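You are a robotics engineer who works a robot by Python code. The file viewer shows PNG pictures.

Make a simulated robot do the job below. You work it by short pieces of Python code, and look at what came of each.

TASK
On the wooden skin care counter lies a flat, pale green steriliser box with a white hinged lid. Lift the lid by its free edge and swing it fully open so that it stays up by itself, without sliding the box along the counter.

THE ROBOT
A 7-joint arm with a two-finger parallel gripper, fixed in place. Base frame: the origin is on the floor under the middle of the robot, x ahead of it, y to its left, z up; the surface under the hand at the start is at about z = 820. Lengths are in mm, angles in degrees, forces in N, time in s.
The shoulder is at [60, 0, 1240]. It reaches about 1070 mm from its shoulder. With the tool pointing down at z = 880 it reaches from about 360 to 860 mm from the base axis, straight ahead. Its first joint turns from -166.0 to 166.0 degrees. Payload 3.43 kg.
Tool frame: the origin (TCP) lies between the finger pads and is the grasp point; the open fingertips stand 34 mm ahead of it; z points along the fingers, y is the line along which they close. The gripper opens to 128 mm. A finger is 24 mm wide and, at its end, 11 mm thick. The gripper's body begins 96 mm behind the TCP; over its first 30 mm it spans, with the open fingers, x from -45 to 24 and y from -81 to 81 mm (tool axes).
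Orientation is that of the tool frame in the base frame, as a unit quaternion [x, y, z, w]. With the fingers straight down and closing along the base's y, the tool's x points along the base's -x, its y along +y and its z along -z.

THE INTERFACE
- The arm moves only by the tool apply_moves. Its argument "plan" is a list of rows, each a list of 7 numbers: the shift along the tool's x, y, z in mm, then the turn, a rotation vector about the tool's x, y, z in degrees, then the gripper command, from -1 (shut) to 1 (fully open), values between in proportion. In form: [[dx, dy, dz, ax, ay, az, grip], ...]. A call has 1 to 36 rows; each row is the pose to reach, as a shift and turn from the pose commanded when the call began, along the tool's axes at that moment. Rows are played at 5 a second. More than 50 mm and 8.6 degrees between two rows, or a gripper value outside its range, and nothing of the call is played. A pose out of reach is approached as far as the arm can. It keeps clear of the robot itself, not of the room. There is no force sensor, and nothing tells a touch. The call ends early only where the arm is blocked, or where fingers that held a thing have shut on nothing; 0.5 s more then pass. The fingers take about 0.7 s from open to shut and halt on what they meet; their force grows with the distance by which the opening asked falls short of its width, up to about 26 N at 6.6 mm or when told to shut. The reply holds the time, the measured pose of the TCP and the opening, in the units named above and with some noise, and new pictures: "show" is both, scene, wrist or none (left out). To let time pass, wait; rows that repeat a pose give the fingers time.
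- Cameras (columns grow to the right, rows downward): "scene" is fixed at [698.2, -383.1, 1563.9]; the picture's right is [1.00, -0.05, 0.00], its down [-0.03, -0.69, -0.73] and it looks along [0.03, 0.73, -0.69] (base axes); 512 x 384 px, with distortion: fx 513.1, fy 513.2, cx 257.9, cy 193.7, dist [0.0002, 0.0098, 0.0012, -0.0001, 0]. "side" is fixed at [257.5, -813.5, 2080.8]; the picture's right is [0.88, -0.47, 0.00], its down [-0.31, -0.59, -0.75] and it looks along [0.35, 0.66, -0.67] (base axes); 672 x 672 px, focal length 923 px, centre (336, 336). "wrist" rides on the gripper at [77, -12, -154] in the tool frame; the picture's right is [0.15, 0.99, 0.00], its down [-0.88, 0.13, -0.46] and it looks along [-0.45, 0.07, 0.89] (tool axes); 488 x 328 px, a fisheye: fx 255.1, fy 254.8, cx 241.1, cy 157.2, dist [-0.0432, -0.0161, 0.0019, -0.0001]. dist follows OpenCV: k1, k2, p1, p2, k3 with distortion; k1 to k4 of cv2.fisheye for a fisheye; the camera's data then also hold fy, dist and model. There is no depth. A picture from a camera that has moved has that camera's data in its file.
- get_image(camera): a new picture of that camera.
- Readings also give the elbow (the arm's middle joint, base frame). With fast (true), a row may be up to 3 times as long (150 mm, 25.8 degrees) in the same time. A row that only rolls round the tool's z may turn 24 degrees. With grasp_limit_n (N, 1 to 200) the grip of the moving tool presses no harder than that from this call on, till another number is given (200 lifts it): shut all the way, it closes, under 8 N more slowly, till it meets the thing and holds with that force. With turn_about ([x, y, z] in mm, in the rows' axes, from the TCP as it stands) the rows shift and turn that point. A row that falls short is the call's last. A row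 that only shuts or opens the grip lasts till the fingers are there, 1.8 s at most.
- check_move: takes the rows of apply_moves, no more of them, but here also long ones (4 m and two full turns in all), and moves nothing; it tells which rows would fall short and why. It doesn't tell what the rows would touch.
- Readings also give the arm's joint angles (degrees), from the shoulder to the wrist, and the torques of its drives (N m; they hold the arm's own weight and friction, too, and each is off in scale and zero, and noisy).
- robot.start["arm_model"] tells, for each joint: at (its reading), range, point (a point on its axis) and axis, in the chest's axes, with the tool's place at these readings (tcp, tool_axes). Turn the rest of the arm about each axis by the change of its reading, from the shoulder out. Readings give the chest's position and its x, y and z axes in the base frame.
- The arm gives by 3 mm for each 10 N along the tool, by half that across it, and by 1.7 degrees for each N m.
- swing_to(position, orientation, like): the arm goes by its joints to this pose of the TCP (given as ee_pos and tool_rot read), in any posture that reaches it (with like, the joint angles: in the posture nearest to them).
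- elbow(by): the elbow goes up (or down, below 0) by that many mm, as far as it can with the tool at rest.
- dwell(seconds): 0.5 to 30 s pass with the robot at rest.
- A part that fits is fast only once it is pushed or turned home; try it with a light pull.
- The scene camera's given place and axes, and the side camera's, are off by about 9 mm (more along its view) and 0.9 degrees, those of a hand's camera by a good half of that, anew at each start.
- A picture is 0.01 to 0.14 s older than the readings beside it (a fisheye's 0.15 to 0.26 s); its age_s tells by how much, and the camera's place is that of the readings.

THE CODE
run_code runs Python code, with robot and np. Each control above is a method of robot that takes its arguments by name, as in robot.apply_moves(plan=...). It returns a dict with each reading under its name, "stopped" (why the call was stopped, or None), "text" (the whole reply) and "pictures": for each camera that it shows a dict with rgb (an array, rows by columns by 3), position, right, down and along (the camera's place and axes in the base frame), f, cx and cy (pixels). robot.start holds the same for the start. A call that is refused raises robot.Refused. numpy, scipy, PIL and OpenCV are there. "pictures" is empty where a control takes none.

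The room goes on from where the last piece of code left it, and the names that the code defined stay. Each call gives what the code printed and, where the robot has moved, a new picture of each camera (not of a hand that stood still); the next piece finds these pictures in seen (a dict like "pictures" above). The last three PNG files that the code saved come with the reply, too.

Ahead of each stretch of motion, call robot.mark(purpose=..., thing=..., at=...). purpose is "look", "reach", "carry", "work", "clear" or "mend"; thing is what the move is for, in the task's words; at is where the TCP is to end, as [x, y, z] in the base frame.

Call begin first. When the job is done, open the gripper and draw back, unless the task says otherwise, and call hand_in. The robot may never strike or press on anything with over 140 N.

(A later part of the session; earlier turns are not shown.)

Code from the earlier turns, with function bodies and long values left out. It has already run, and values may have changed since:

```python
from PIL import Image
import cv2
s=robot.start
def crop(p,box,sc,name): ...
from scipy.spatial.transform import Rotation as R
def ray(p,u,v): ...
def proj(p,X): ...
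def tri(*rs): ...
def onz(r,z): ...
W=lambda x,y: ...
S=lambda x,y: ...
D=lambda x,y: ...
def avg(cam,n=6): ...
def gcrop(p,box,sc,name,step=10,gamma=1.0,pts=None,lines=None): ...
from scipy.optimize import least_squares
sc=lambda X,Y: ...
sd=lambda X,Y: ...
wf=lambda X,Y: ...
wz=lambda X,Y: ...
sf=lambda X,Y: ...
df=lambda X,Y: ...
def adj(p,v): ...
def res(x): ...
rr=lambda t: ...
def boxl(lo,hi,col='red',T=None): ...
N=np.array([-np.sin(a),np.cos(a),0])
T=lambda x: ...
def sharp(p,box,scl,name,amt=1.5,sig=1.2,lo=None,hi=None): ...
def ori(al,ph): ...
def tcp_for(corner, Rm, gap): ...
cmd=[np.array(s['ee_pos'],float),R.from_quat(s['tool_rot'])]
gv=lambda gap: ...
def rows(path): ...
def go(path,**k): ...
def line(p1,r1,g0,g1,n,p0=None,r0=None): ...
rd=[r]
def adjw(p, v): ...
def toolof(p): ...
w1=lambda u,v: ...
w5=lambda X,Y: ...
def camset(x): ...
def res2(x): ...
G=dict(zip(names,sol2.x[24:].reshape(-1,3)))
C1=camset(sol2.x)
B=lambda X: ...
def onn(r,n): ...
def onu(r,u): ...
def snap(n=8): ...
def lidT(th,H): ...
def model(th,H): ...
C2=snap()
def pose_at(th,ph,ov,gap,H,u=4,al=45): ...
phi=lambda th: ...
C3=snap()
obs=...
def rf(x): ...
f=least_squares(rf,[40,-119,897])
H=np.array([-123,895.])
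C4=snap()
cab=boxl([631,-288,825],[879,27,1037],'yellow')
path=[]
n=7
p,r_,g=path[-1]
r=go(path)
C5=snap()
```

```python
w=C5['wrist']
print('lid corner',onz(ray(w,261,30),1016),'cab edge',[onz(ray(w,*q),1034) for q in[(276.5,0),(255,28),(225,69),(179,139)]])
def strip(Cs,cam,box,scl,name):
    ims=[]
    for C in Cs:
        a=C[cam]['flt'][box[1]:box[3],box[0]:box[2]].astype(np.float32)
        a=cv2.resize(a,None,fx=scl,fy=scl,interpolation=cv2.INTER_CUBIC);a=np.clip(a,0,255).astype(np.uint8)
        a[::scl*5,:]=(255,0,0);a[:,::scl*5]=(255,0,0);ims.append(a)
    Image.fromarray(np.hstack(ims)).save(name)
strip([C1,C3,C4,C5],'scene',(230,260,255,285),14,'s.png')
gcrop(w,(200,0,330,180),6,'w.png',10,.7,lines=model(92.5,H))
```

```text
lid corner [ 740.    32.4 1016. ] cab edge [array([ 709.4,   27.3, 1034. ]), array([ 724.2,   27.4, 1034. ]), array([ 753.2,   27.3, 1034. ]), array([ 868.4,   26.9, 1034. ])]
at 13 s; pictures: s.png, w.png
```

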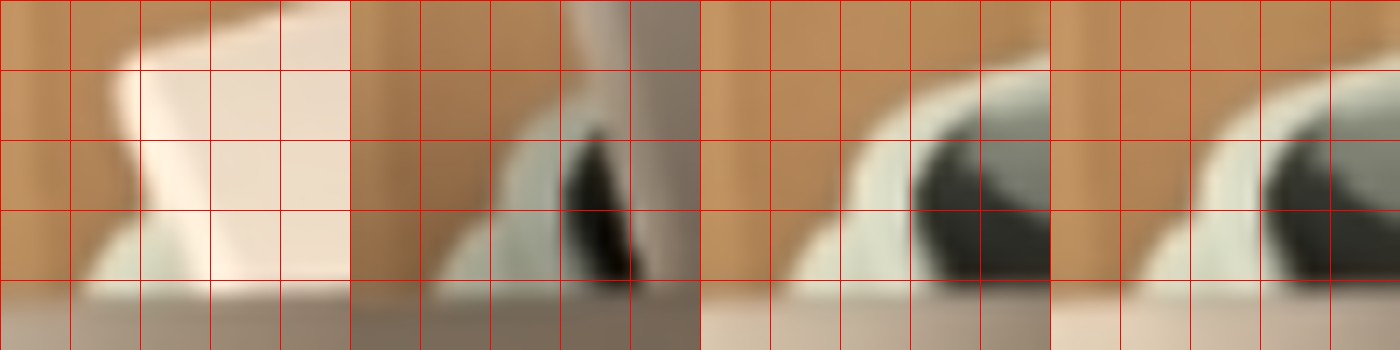

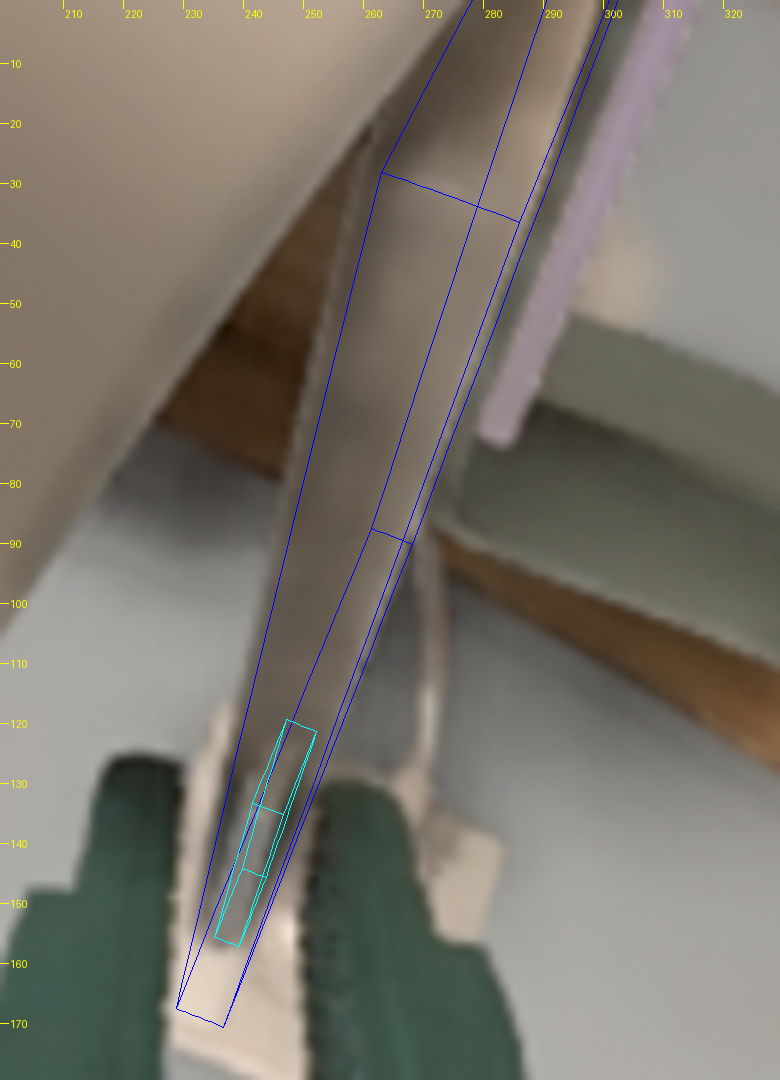

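```python
path=[];n=4
for i in range(1,n+1):
    t=i/n;e=t*t*(3-2*t)
    path.append(pose_at(92+2.7*e,78,18,16.4,H))
robot.mark(purpose='work',thing="lid of the steriliser box",at=path[-1][0].round(1).tolist())
r=go(path);rd.append(r)
C6=snap();print(C6['t']-cmd[0])
w=C6['wrist']
strip([C5,C6],'wrist',(215,0,315,170),6,'w.png')
strip([C4,C5,C6],'scene',(230,255,265,285),12,'s.png')
gcrop(C6['scene'],(225,200,425,320),6.5,'s2.png',10,.8,lines=model(95,H))
```

```text
time: 13.7
ee_pos: [829.4, 69.6, 1044.4]
tool_rot: [-0.178, 0.902, -0.038, 0.391]
finger_gap: 17.8
joint angles: [38.3, 105.6, -108.7, 100.0, -126.1, 48.1, -118.5]
joint torques: [5.61, 30.52, 10.43, -6.93, -1.09, 1.51, 0.24]
elbow: [415.7, -232.6, 1342.6]
joints allow a turn about the tool's z of: [350.0, -60.0]
chest position: [59.7, 0.3, 1240.4]
chest axes: [[1.0, 0.0002, 0.0], [-0.0002, 1.0, -0.0001], [0.0, 0.0001, 1.0]]
err [0.9 4.1 1.4] [ 0.02 -0.03  0.15]
[-0.45744853  3.23791818  0.43884676]
at 14 s; pictures: scene, wrist, side, w.png, s.png, s2.png
```

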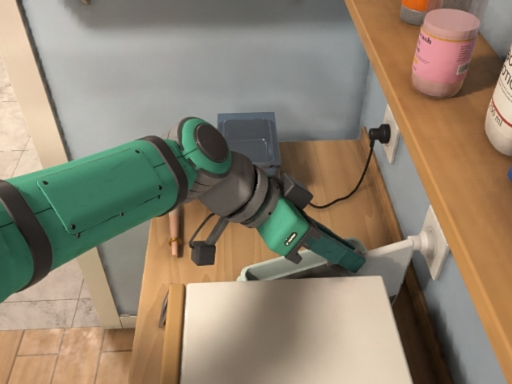

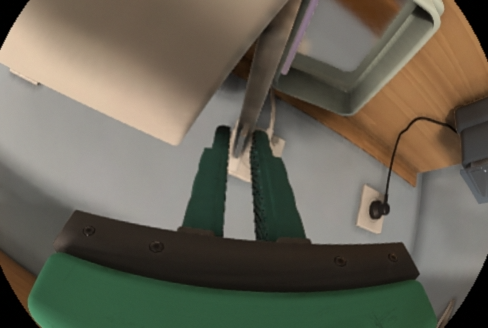

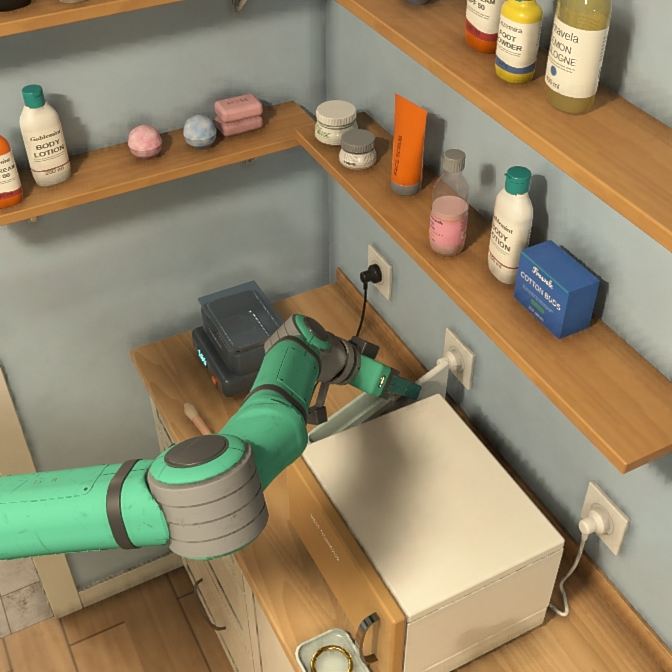

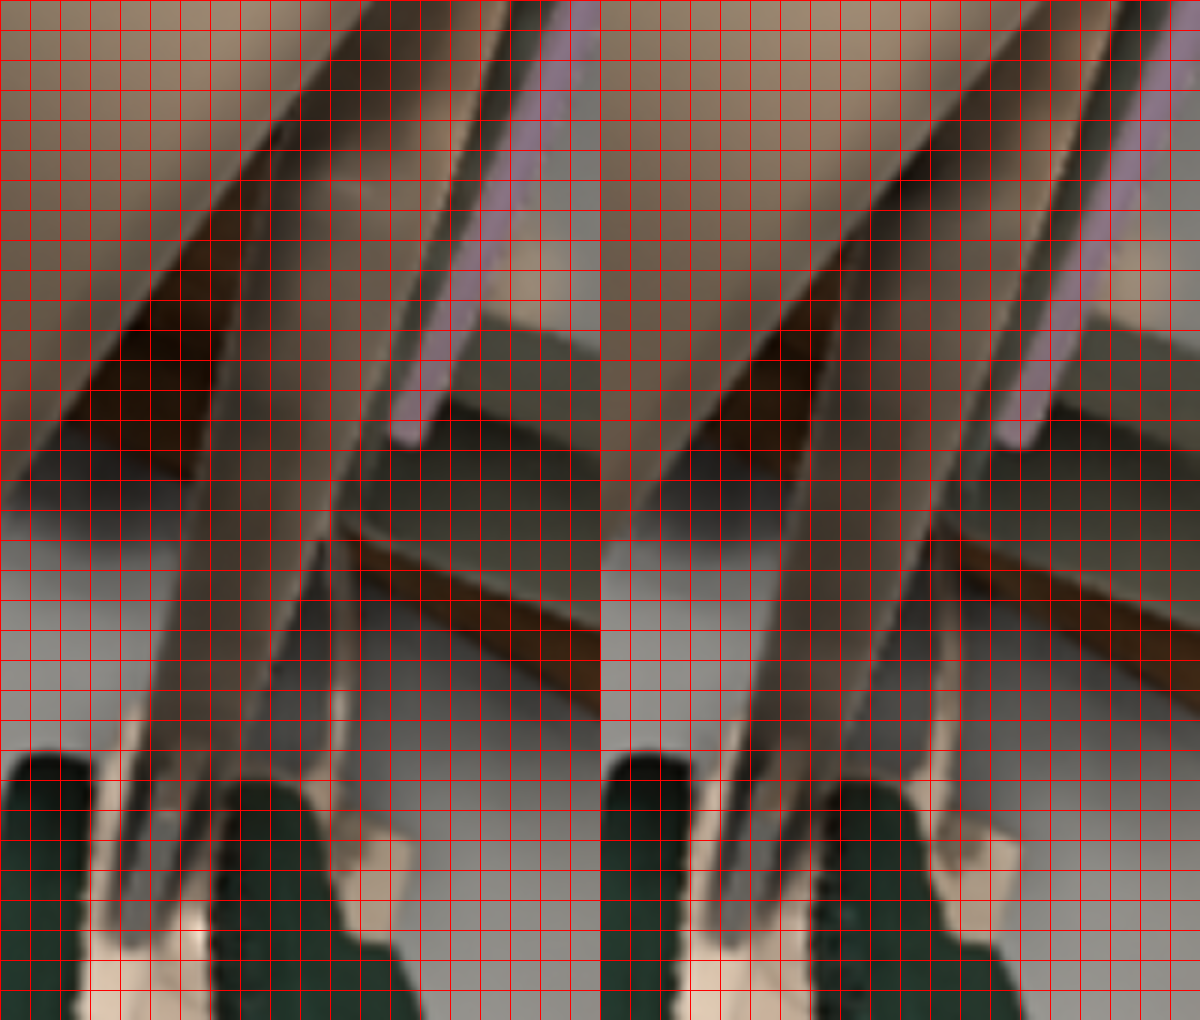

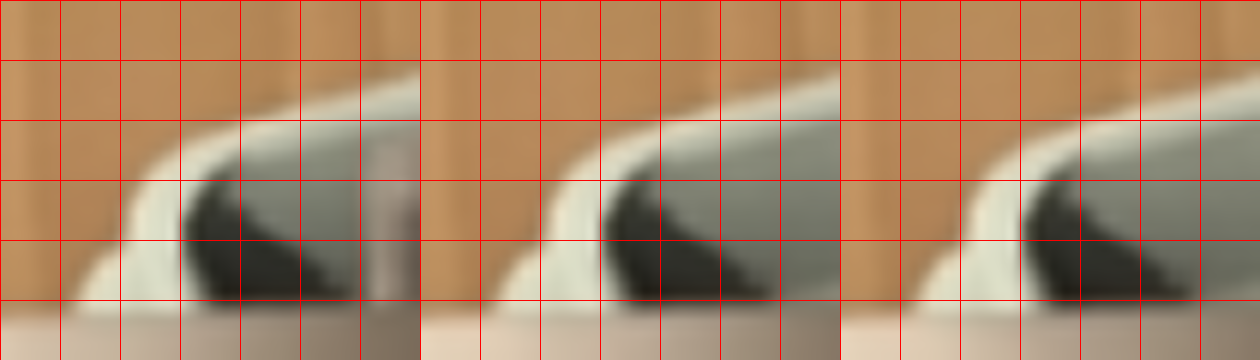

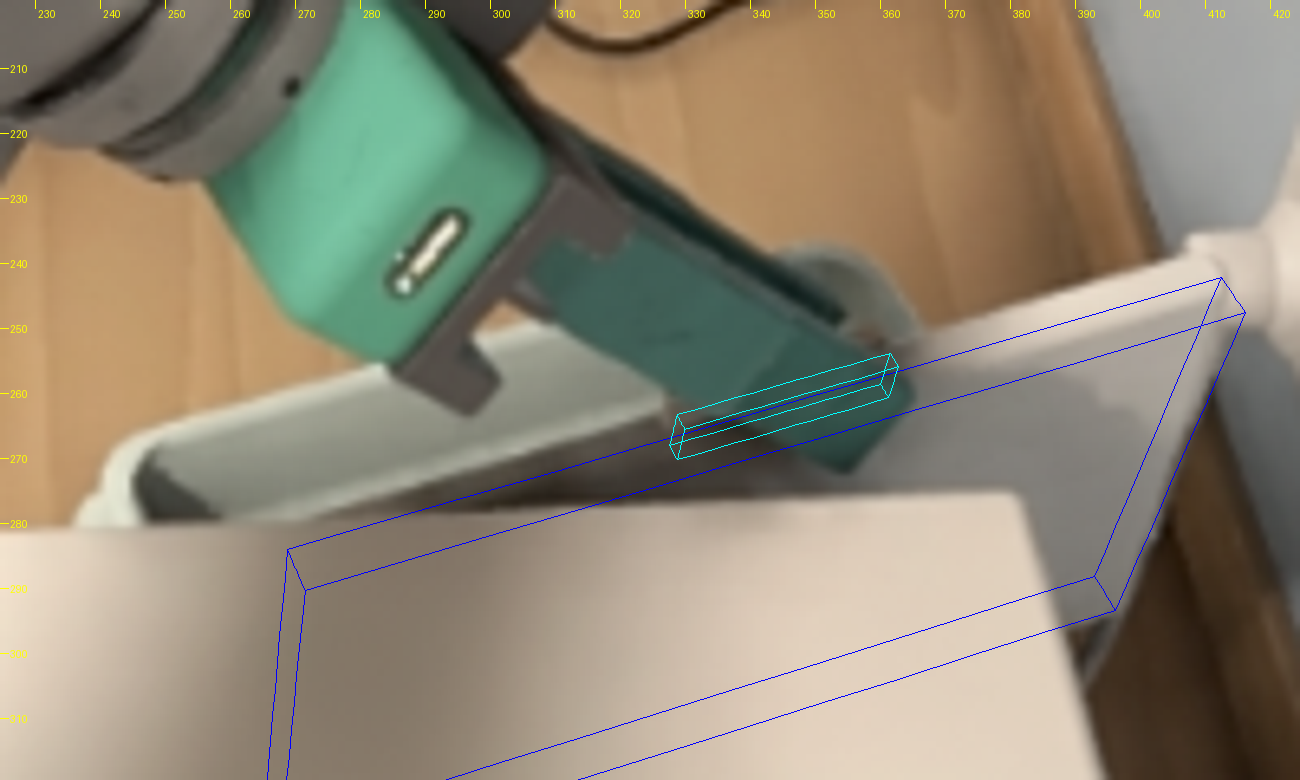

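```python
gcrop(C6['wrist'],(220,0,320,100),11,'w.png',5,.55)
gcrop(C5['wrist'],(220,0,320,100),11,'w5.png',5,.55)
am=s['arm_model']
def fk(q):
    Rr=R.identity();t=np.zeros(3);ax=[];pt=[]
    for i in range(7):
        a=Rr.apply(am['axis'][i]);p=Rr.apply(am['point'][i])+t;ax.append(a);pt.append(p)
        d=R.from_rotvec(a*np.radians(q[i]-am['at'][i]));Rr=d*Rr;t=d.apply(t-p)+p
    return np.array(ax),np.array(pt)+[59.8,.2,1240.4]
ax,pt=fk(rd[-1]['joint angles']);c=cmd[0]+cmd[1].apply([12,8,34])
J=np.cross(ax,c-pt);dt=np.array(rd[-1]['joint torques'])-rd[-2]['joint torques']
Ff=np.linalg.lstsq(J,dt,rcond=None)[0];print(Ff*1000,(J@Ff).round(2),dt)
```

```text
[ 0.36981286 -6.37409888 -0.08227591] [ 5.02  0.93 -2.45 -2.63 -0.29  1.8  -0.1 ] [ 5.43  0.4  -1.86 -2.65 -0.2   1.72 -0.09]
at 14 s; pictures: w.png, w5.png
```

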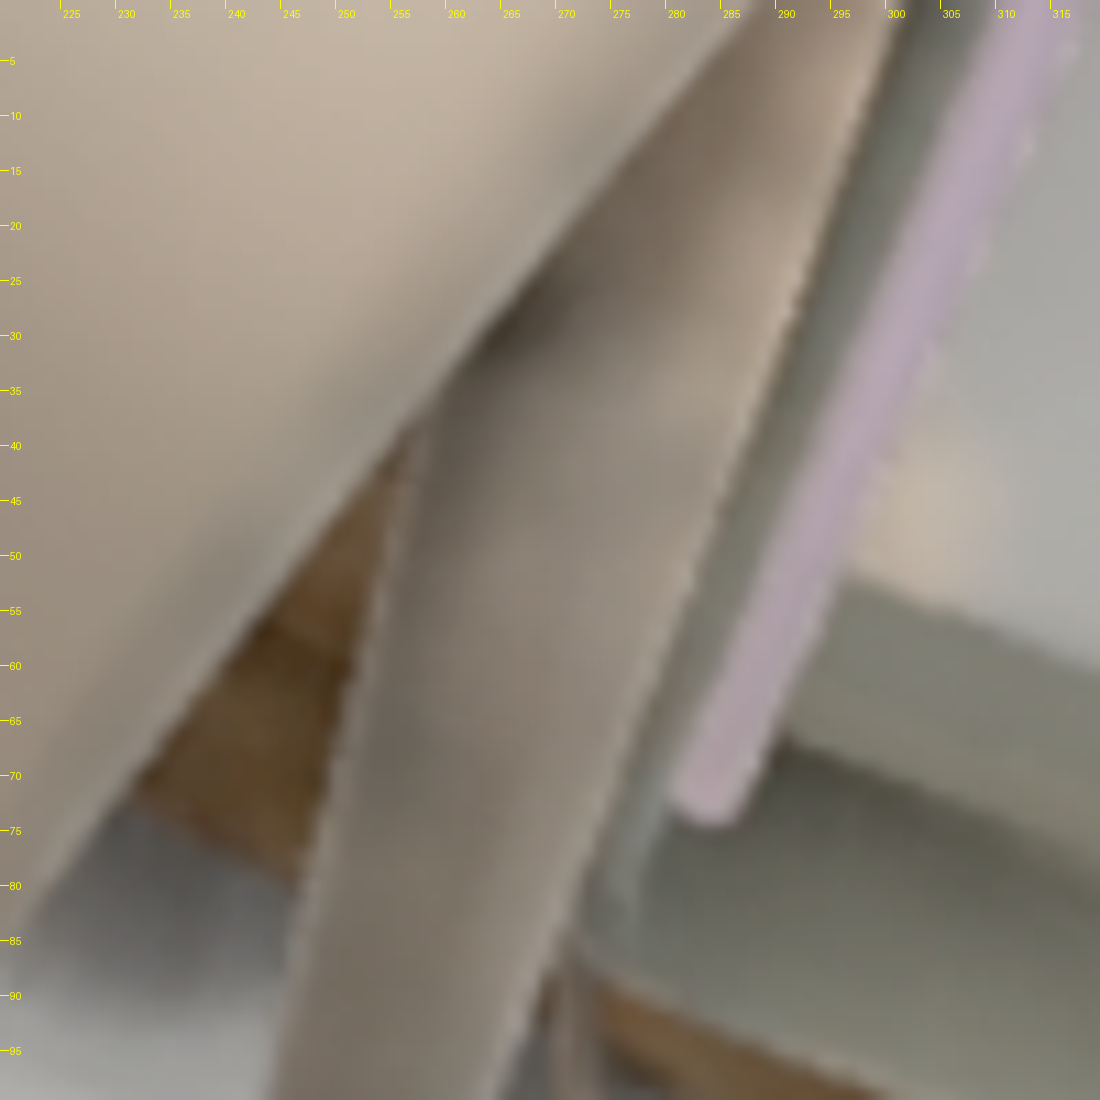

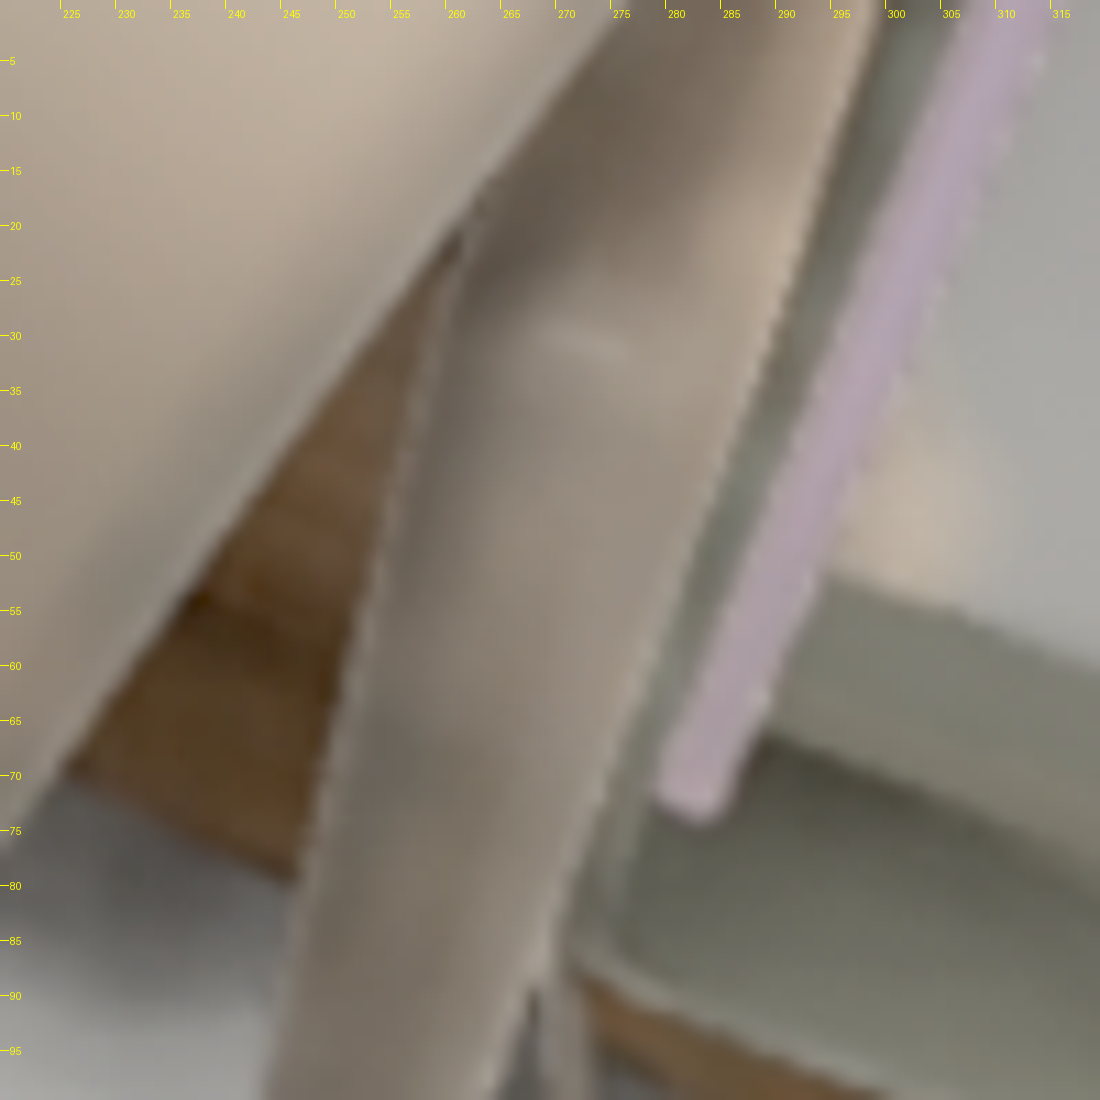

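```python
p5,R5=C5['cmd']
prel=p5+3*N-R5.apply([0,0,3])
robot.mark(purpose='clear',thing="lid of the steriliser box",at=prel.round(1).tolist())
r=go(line(prel,R5,16.4,30,4));rd.append(r)
C7=snap(12)
gcrop(C7['wrist'],(190,0,320,180),6,'w.png',5,.6)
def strip2(Cs,cam,box,scl,name):
    ims=[]
    for C in Cs:
        a=C[cam]['flt'][box[1]:box[3],box[0]:box[2]].astype(np.float32)
        ims.append(np.clip(cv2.resize(a,None,fx=scl,fy=scl,interpolation=cv2.INTER_CUBIC),0,255).astype(np.uint8))
    Image.fromarray(np.hstack(ims)).save(name)
strip2([C5,C6,C7],'scene',(365,225,425,300),7,'s.png')
def edge_v(C,cam,us,v0,v1):
    out=[]
    for u,a0,a1 in zip(us,v0,v1):
        g=C[cam]['flt'][a0:a1,u,2];lo,hi=g[:2].mean(),g[-2:].mean()
        out.append(a1-np.sum((g-lo)/(hi-lo)))
    return np.mean(out)
us=np.arange(380,398);vc=np.round(246.3-(us-380)*.28).astype(int)
ub=np.arange(252,275);vb=np.round(263.5-(ub-252)*.27).astype(int)
for C in(C5,C6,C7):print('lid edge',round(edge_v(C,'scene',us,vc-5,vc+5),2),'rim',round(edge_v(C,'scene',ub,vb-5,vb+4),2))
```

```text
time: 14.8
ee_pos: [824.6, 73.5, 1046.4]
tool_rot: [-0.179, 0.902, -0.04, 0.391]
finger_gap: 29.4
joint angles: [38.1, 106.0, -108.5, 100.7, -126.0, 48.9, -118.1]
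joint torques: [-0.03, 30.29, 13.09, -5.68, -0.8, -0.1, 0.33]
elbow: [417.5, -231.0, 1346.9]
joints allow a turn about the tool's z of: [350.0, -60.0]
chest position: [59.8, 0.1, 1240.4]
chest axes: [[1.0, 0.0, 0.0001], [0.0, 1.0, 0.0], [-0.0001, 0.0, 1.0]]
err [0.8 0.2 0.6] [-0.24 -0.07  0.16]
lid edge 244.57 rim 261.34
lid edge 244.7 rim 261.34
lid edge 245.97 rim 260.07
at 15 s; pictures: scene, wrist, side, w.png, s.png
```

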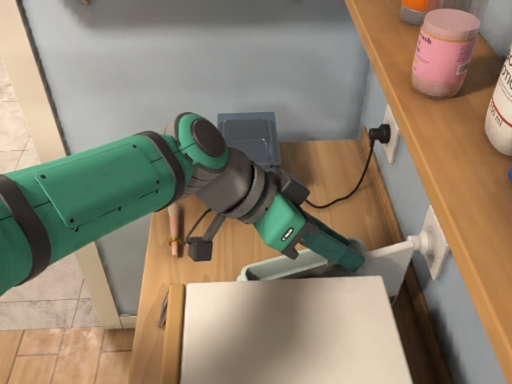

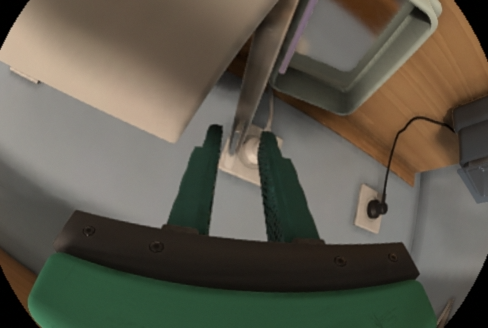

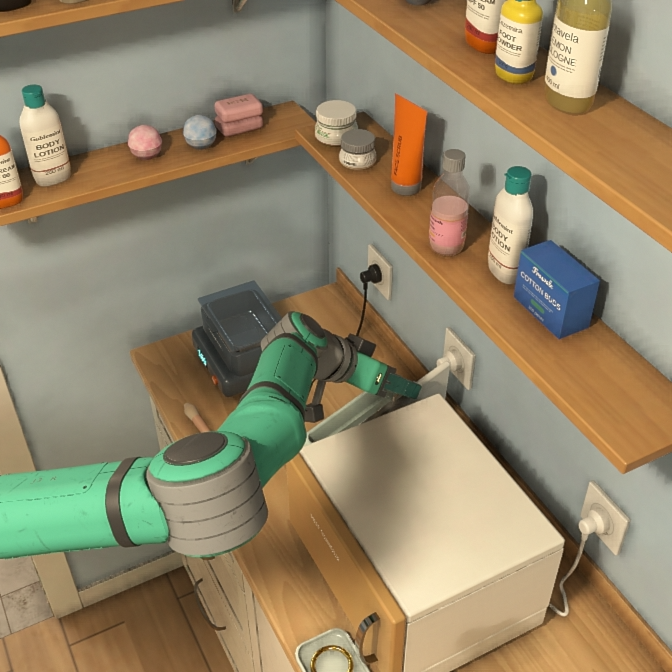

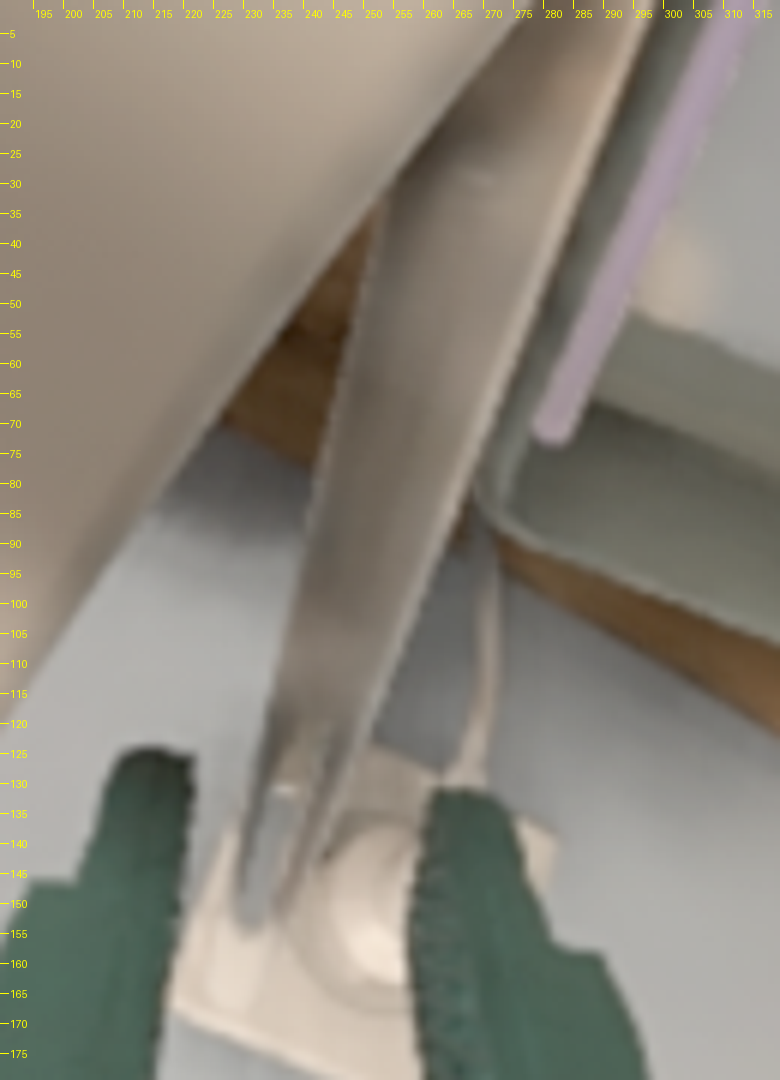

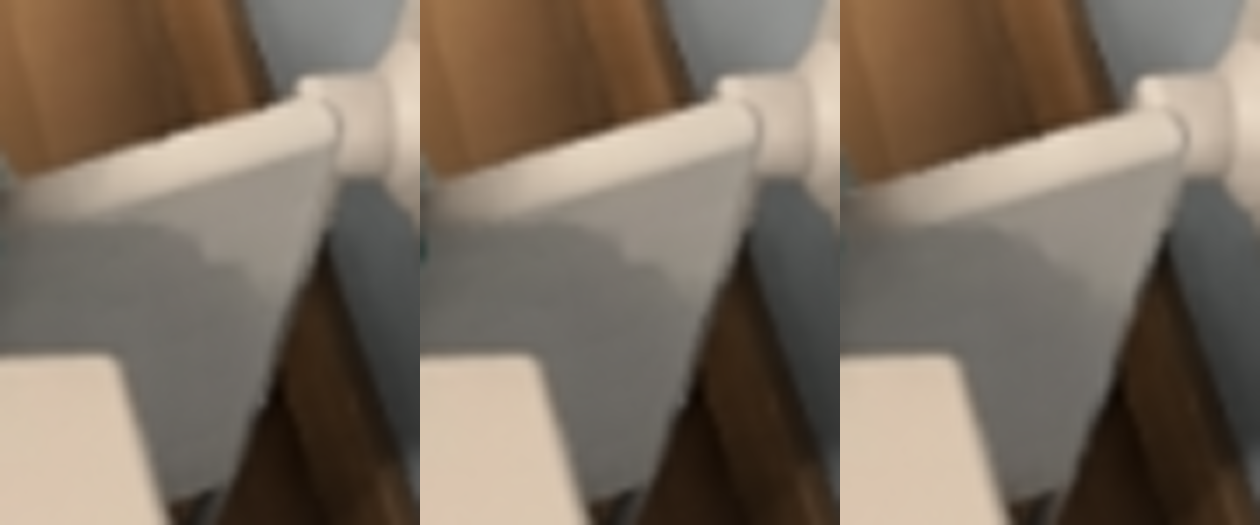

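```python
def anag(A,Bb,cam,box,scl):
    f=lambda C:(lambda g:(g-cv2.GaussianBlur(g,(0,0),6))*260+128)(np.log(C[cam]['flt'].mean(2).astype(np.float32)+10))
    a,b=f(A),f(Bb);im=np.dstack([a,b,b])[box[1]:box[3],box[0]:box[2]]
    return np.clip(cv2.resize(im,None,fx=scl,fy=scl,interpolation=cv2.INTER_CUBIC),0,255).astype(np.uint8)
Image.fromarray(np.vstack([anag(C5,C6,'scene',(150,200,440,320),4.5),anag(C5,C7,'scene',(150,200,440,320),4.5)])).save('s.png')
Image.fromarray(np.vstack([anag(C5,C6,'wrist',(0,0,488,230),2.6),anag(C5,C7,'wrist',(0,0,488,230),2.6)])).save('w.png')
Image.fromarray(np.vstack([anag(C5,C6,'side',(280,345,480,465),5),anag(C5,C7,'side',(280,345,480,465),5)])).save('d.png')
for C in(C5,C6,C7):print(C['wrist']['position'].round(1),C['t'].round(1),C['wrist']['age_s'],C['scene']['age_s'])
```

```text
[ 666.5   18.9 1096.7] [ 826.2   69.4 1043.8] 0.205 0.087
[ 668.6   17.1 1096.1] [ 828.    68.7 1043.5] 0.202 0.05
[ 663.6   21.8 1099.6] [ 822.9   73.3 1046.5] 0.231 0.079
at 15 s; pictures: s.png, w.png, d.png
```

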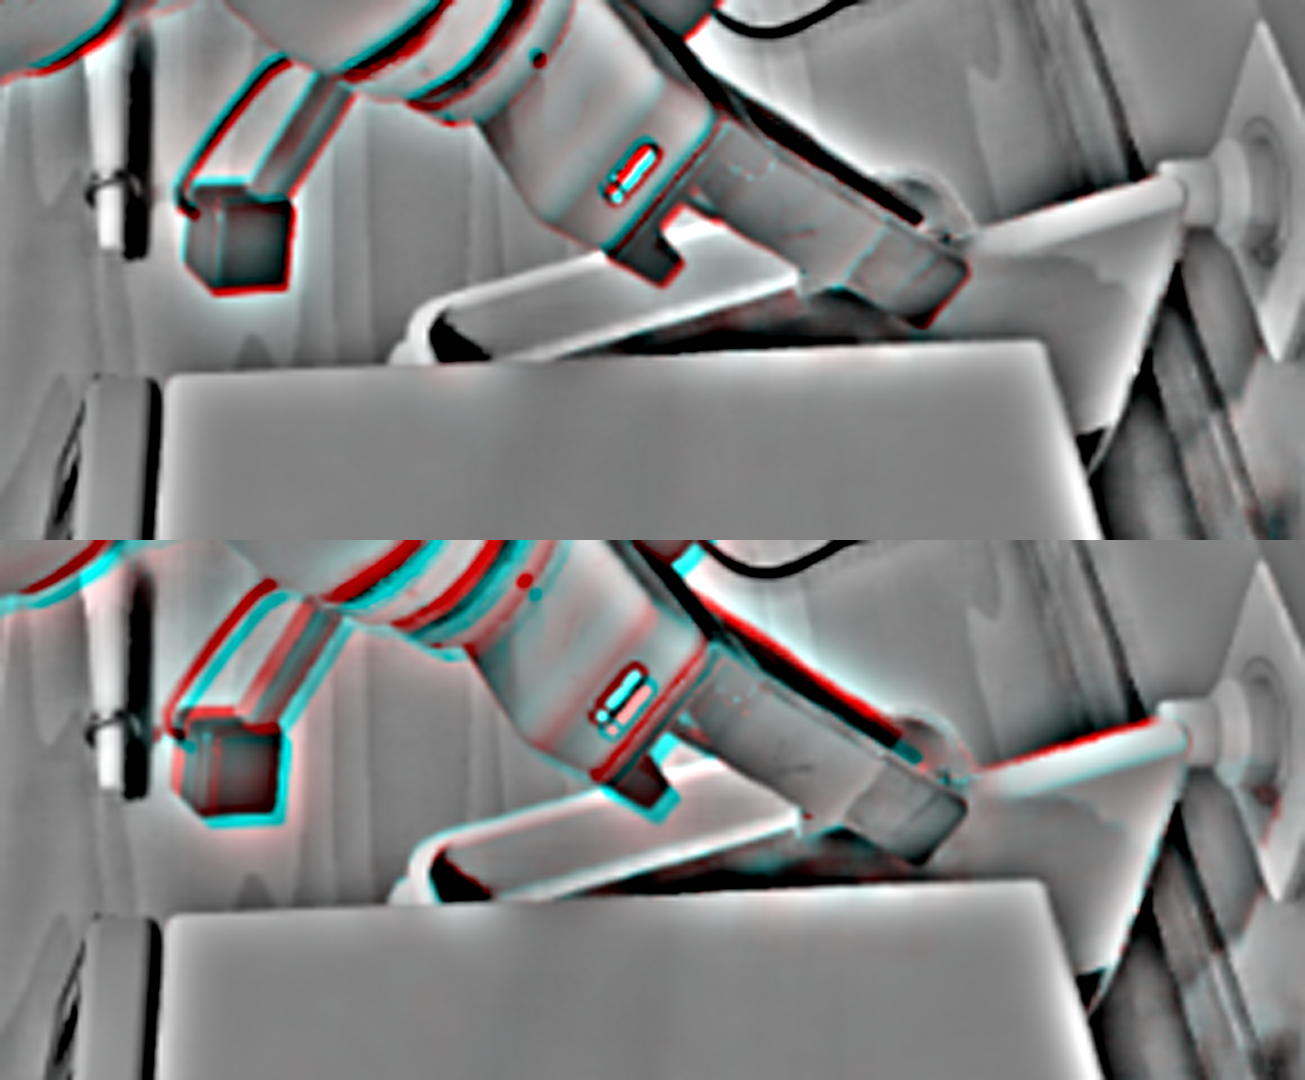

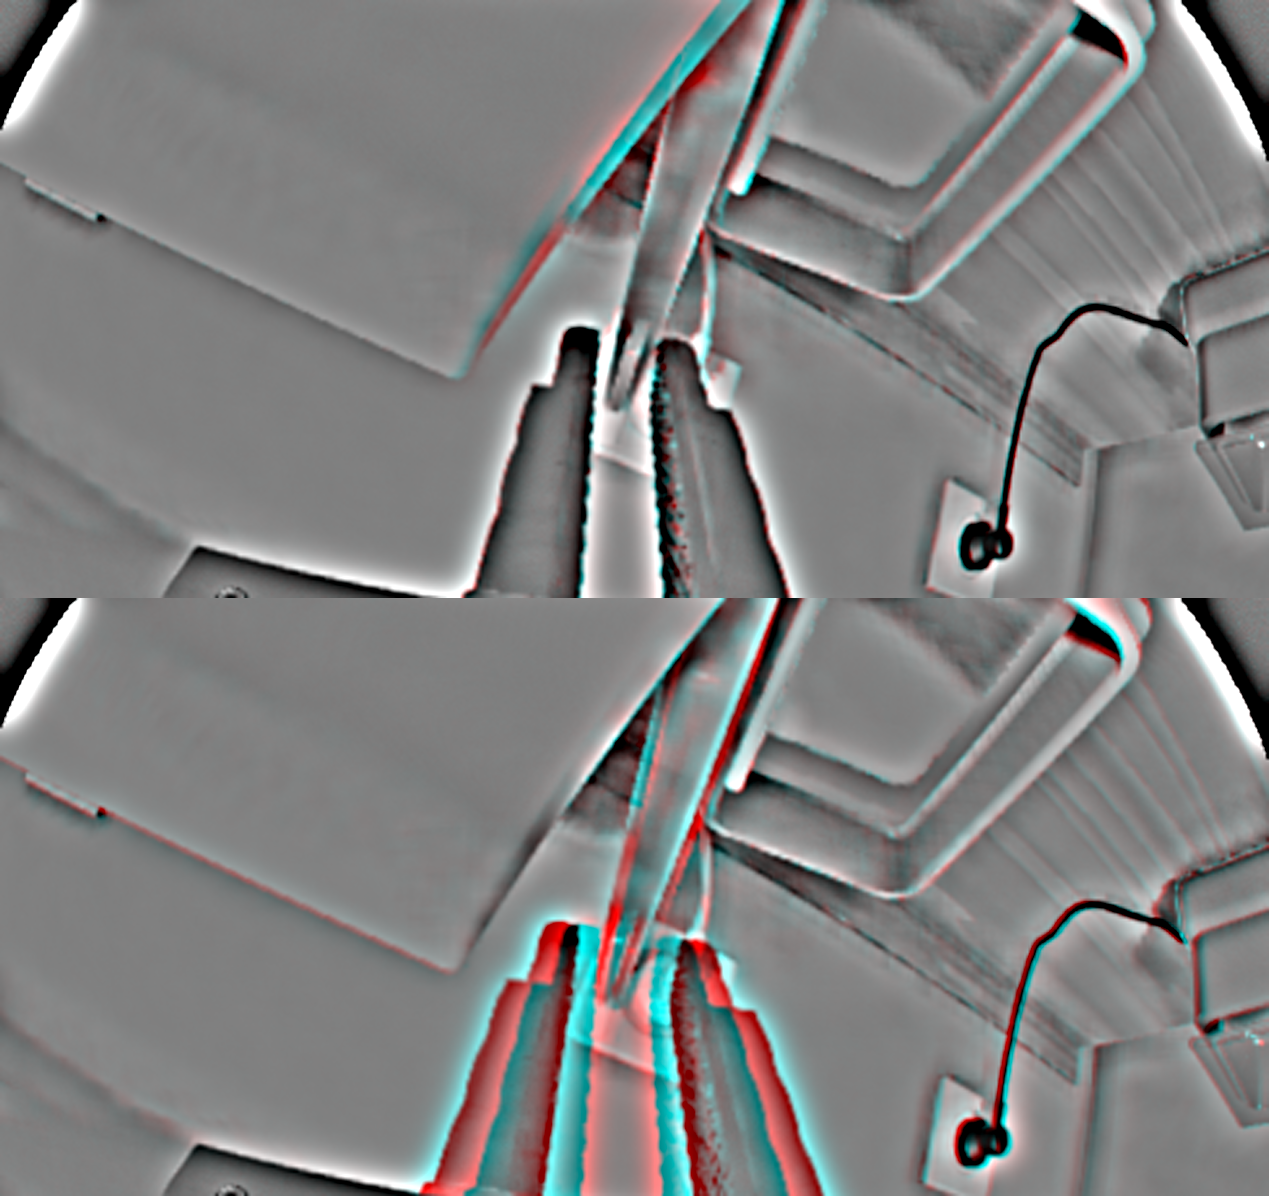

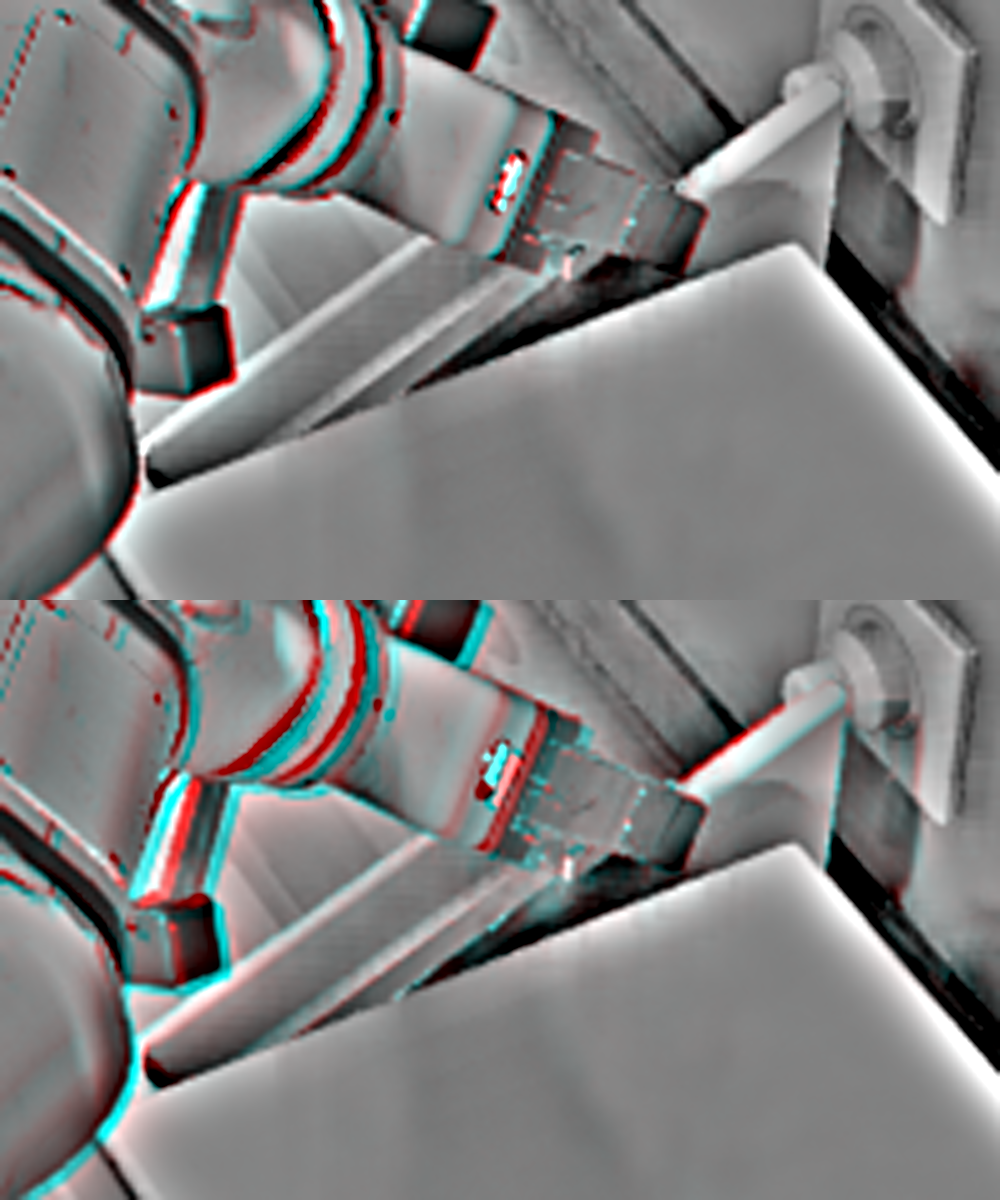

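```python
C8=snap(12)
def shift(A,Bb,cam,box,ch=None):
    def f(C):
        a=C[cam]['flt'].astype(np.float32)
        return np.log(a.mean(2)+10) if ch is None else np.log(a[...,2]+10)-np.log(a[...,0]+10)
    a,b=f(A),f(Bb);tm=a[box[1]:box[3],box[0]:box[2]].copy()
    M=np.array([[1,0,box[0]],[0,1,box[1]]],np.float32)
    cc,M=cv2.findTransformECC(tm,b,M,cv2.MOTION_TRANSLATION,(3,100,1e-6),None,1)
    return (M[:,2]-box[:2]).round(2),round(cc,3)
for nm,cam,box in(('near rim','scene',(233,260,258,278)),('base','scene',(232,272,241,279)),('far rim','scene',(354,235,366,247)),('lid top','scene',(400,236,416,250)),('lid hinge','scene',(388,285,402,300)),('cab','scene',(175,275,200,295)),('near rim','side',(304,424,322,441))):
    for ch in(None,1):
        try:print(nm,cam,ch,[shift(C5,C,cam,box,ch) for C in(C6,C7,C8)])
        except Exception as e:print(nm,'fail')
strip([C5,C6,C8],'scene',(230,255,265,285),12,'s.png')
strip([C5,C6,C8],'scene',(375,275,410,305),12,'s2.png')
gcrop(C8['wrist'],(225,0,305,75),14,'w.png',5,.6)
```

```text
near rim scene None [(array([ 0.01, -0.  ]), 1.0), (array([ 0.2 , -1.03]), 0.996), (array([ 0.21, -1.03]), 0.996)]
near rim scene 1 [(array([-0.  ,  0.01]), 1.0), (array([ 0.28, -1.04]), 0.999), (array([ 0.27, -1.05]), 0.999)]
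base scene None [(array([-0.  ,  0.01]), 1.0), (array([ 0.18, -0.87]), 0.994), (array([ 0.2 , -0.86]), 0.994)]
base scene 1 [(array([-0.03,  0.05]), 1.0), (array([ 0.24, -0.94]), 0.999), (array([ 0.23, -0.93]), 0.999)]
far rim scene None [(array([0.36, 0.17]), 0.998), (array([-0.51, -0.2 ]), 0.983), (array([-0.53, -0.2 ]), 0.983)]
far rim scene 1 [(array([-0.04,  0.04]), 1.0), (array([ 0.1 , -0.46]), 0.997), (array([ 0.12, -0.45]), 0.998)]
lid top scene None [(array([0.18, 0.04]), 0.997), (array([0.21, 1.32]), 0.982), (array([0.21, 1.31]), 0.982)]
lid top scene 1 [(array([0.12, 0.06]), 0.999), (array([0.55, 1.12]), 0.99), (array([0.52, 1.09]), 0.99)]
lid hinge scene None [(array([ 0.02, -0.  ]), 1.0), (array([-0.05,  0.19]), 0.996), (array([-0.05,  0.2 ]), 0.996)]
lid hinge scene 1 [(array([-0.02,  0.  ]), 0.999), (array([ 0.08, -0.08]), 0.995), (array([ 0.09, -0.09]), 0.996)]
cab scene None [(array([0.  , 0.03]), 1.0), (array([0.  , 0.01]), 1.0), (array([0.  , 0.01]), 1.0)]
cab scene 1 [(array([0.01, 0.02]), 1.0), (array([0.01, 0.02]), 1.0), (array([0.  , 0.01]), 1.0)]
near rim side None [(array([0.04, 0.29]), 0.972), (array([-1.06, -0.87]), 0.886), (array([-1.06, -0.86]), 0.886)]
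near rim side 1 [(array([0.07, 0.04]), 0.993), (array([-1.08, -0.55]), 0.985), (array([-1.06, -0.53]), 0.985)]
at 15 s; pictures: s.png, s2.png, w.png
```

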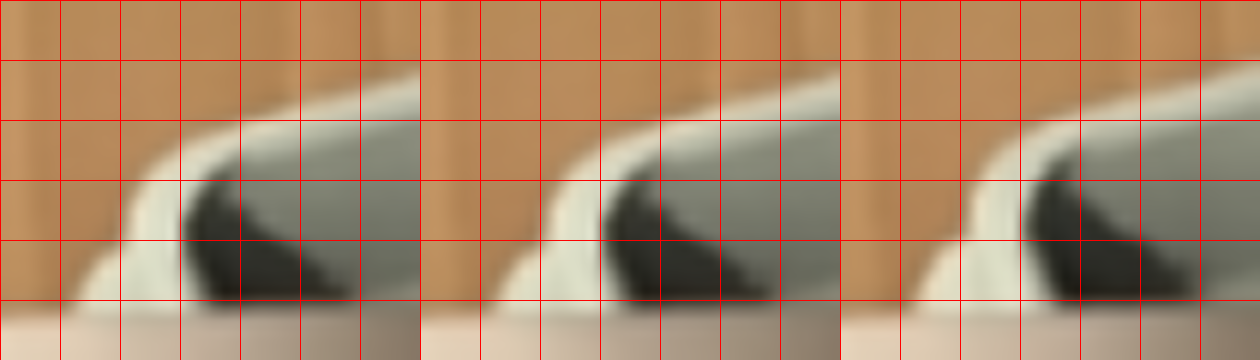

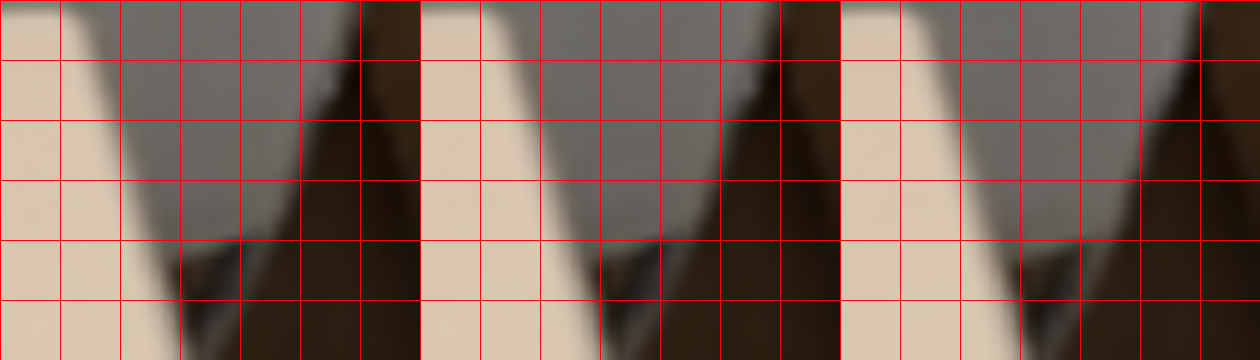

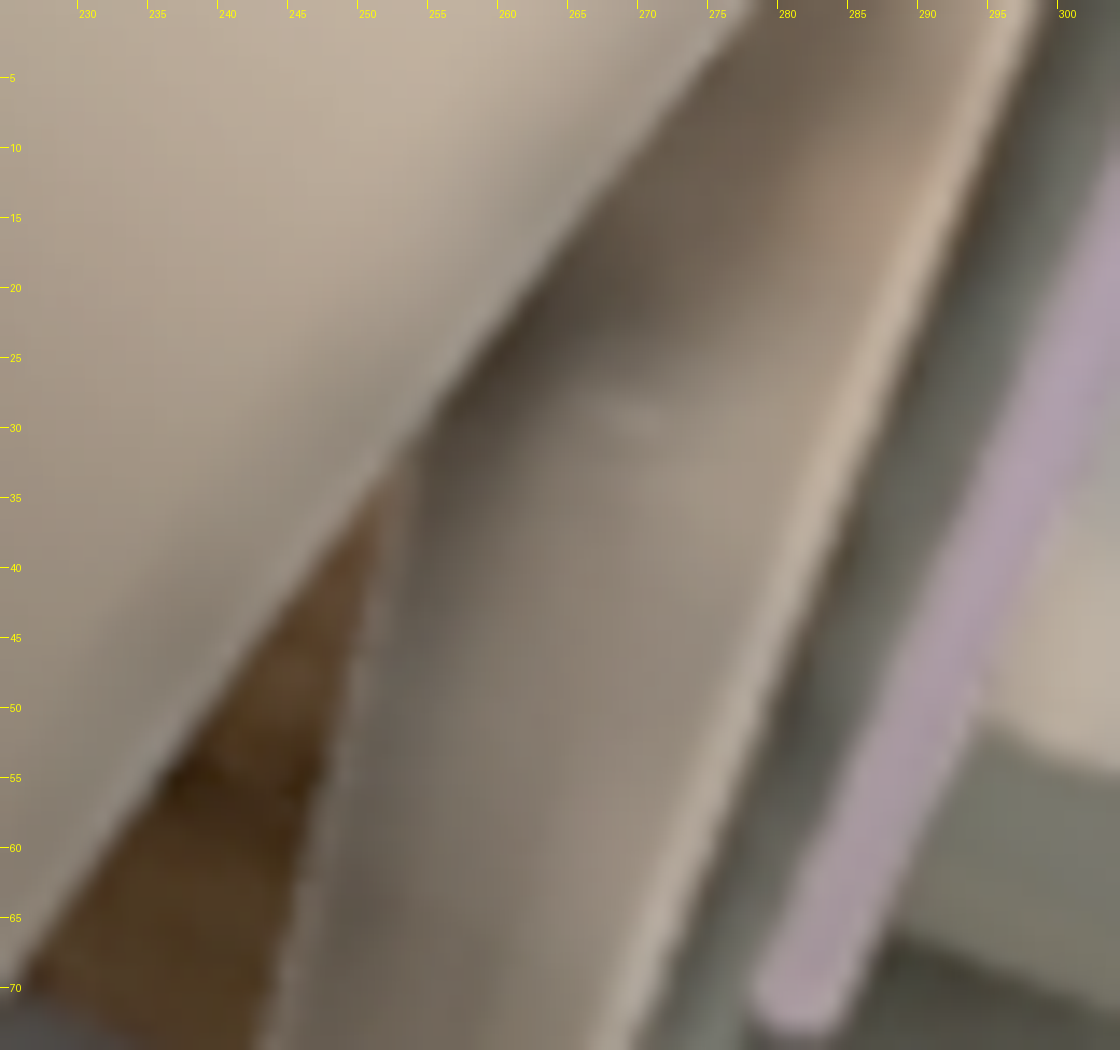

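```python
p0=cmd[0].copy();Rm=cmd[1];d=-Rm.apply([0,0,1])
p1=p0+70*d;p2=p0+120*d+np.array([0,45,30])
path=[];n=10
for i in range(1,n+1):
    t=i/n;e=t*t*(3-2*t);p=(1-e)**2*p0+2*e*(1-e)*p1+e*e*p2
    path.append((p,Rm,float(np.interp(p[2]-p0[2],[42,105],[30,128]))))
print([(p.round().tolist(),round(g)) for p,_,g in path])
print(robot.check_move(plan=rows(path))['text'])
robot.mark(purpose='clear',thing="lid of the steriliser box",at=p2.round(1).tolist())
r=go(path);rd.append(r)
import time;time.sleep(2)
C9=snap(12)
print('box',shift(C8,C9,'scene',(233,260,258,278),1),'lid',shift(C8,C9,'scene',(400,236,416,250),1))
gcrop(C9['wrist'],(130,0,370,140),5,'w.png',10,.7)
gcrop(C9['scene'],(225,200,425,320),6.5,'s.png',10,.8,lines=model(93.5,H))
```

```text
[([821.0, 73.0, 1048.0], 30), ([814.0, 73.0, 1056.0], 30), ([803.0, 73.0, 1067.0], 30), ([790.0, 76.0, 1082.0], 30), ([777.0, 80.0, 1098.0], 46), ([765.0, 87.0, 1115.0], 73), ([754.0, 94.0, 1132.0], 98), ([745.0, 102.0, 1145.0], 120), ([740.0, 108.0, 1155.0], 128), ([738.0, 110.0, 1159.0], 128)]
every row is in reach
time: 17.2
ee_pos: [738.7, 109.5, 1159.7]
tool_rot: [-0.18, 0.903, -0.039, 0.389]
finger_gap: 127.8
joint angles: [43.1, 108.9, -91.3, 114.2, -118.7, 65.4, -119.0]
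joint torques: [0.36, 26.21, 12.74, -5.01, -0.94, -0.2, 0.32]
elbow: [387.8, -250.2, 1380.3]
joints allow a turn about the tool's z of: [340.0, -50.0]
chest position: [59.8, 0.1, 1240.4]
chest axes: [[1.0, 0.0, 0.0001], [0.0, 1.0, 0.0], [-0.0001, 0.0, 1.0]]
err [ 1.1 -0.5  0.9] [-0.21  0.21  0.28]
box (array([-0.02, -0.03]), 1.0) lid (array([-0.03, -0.14]), 0.998)
at 17 s; pictures: scene, wrist, side, w.png, s.png
```

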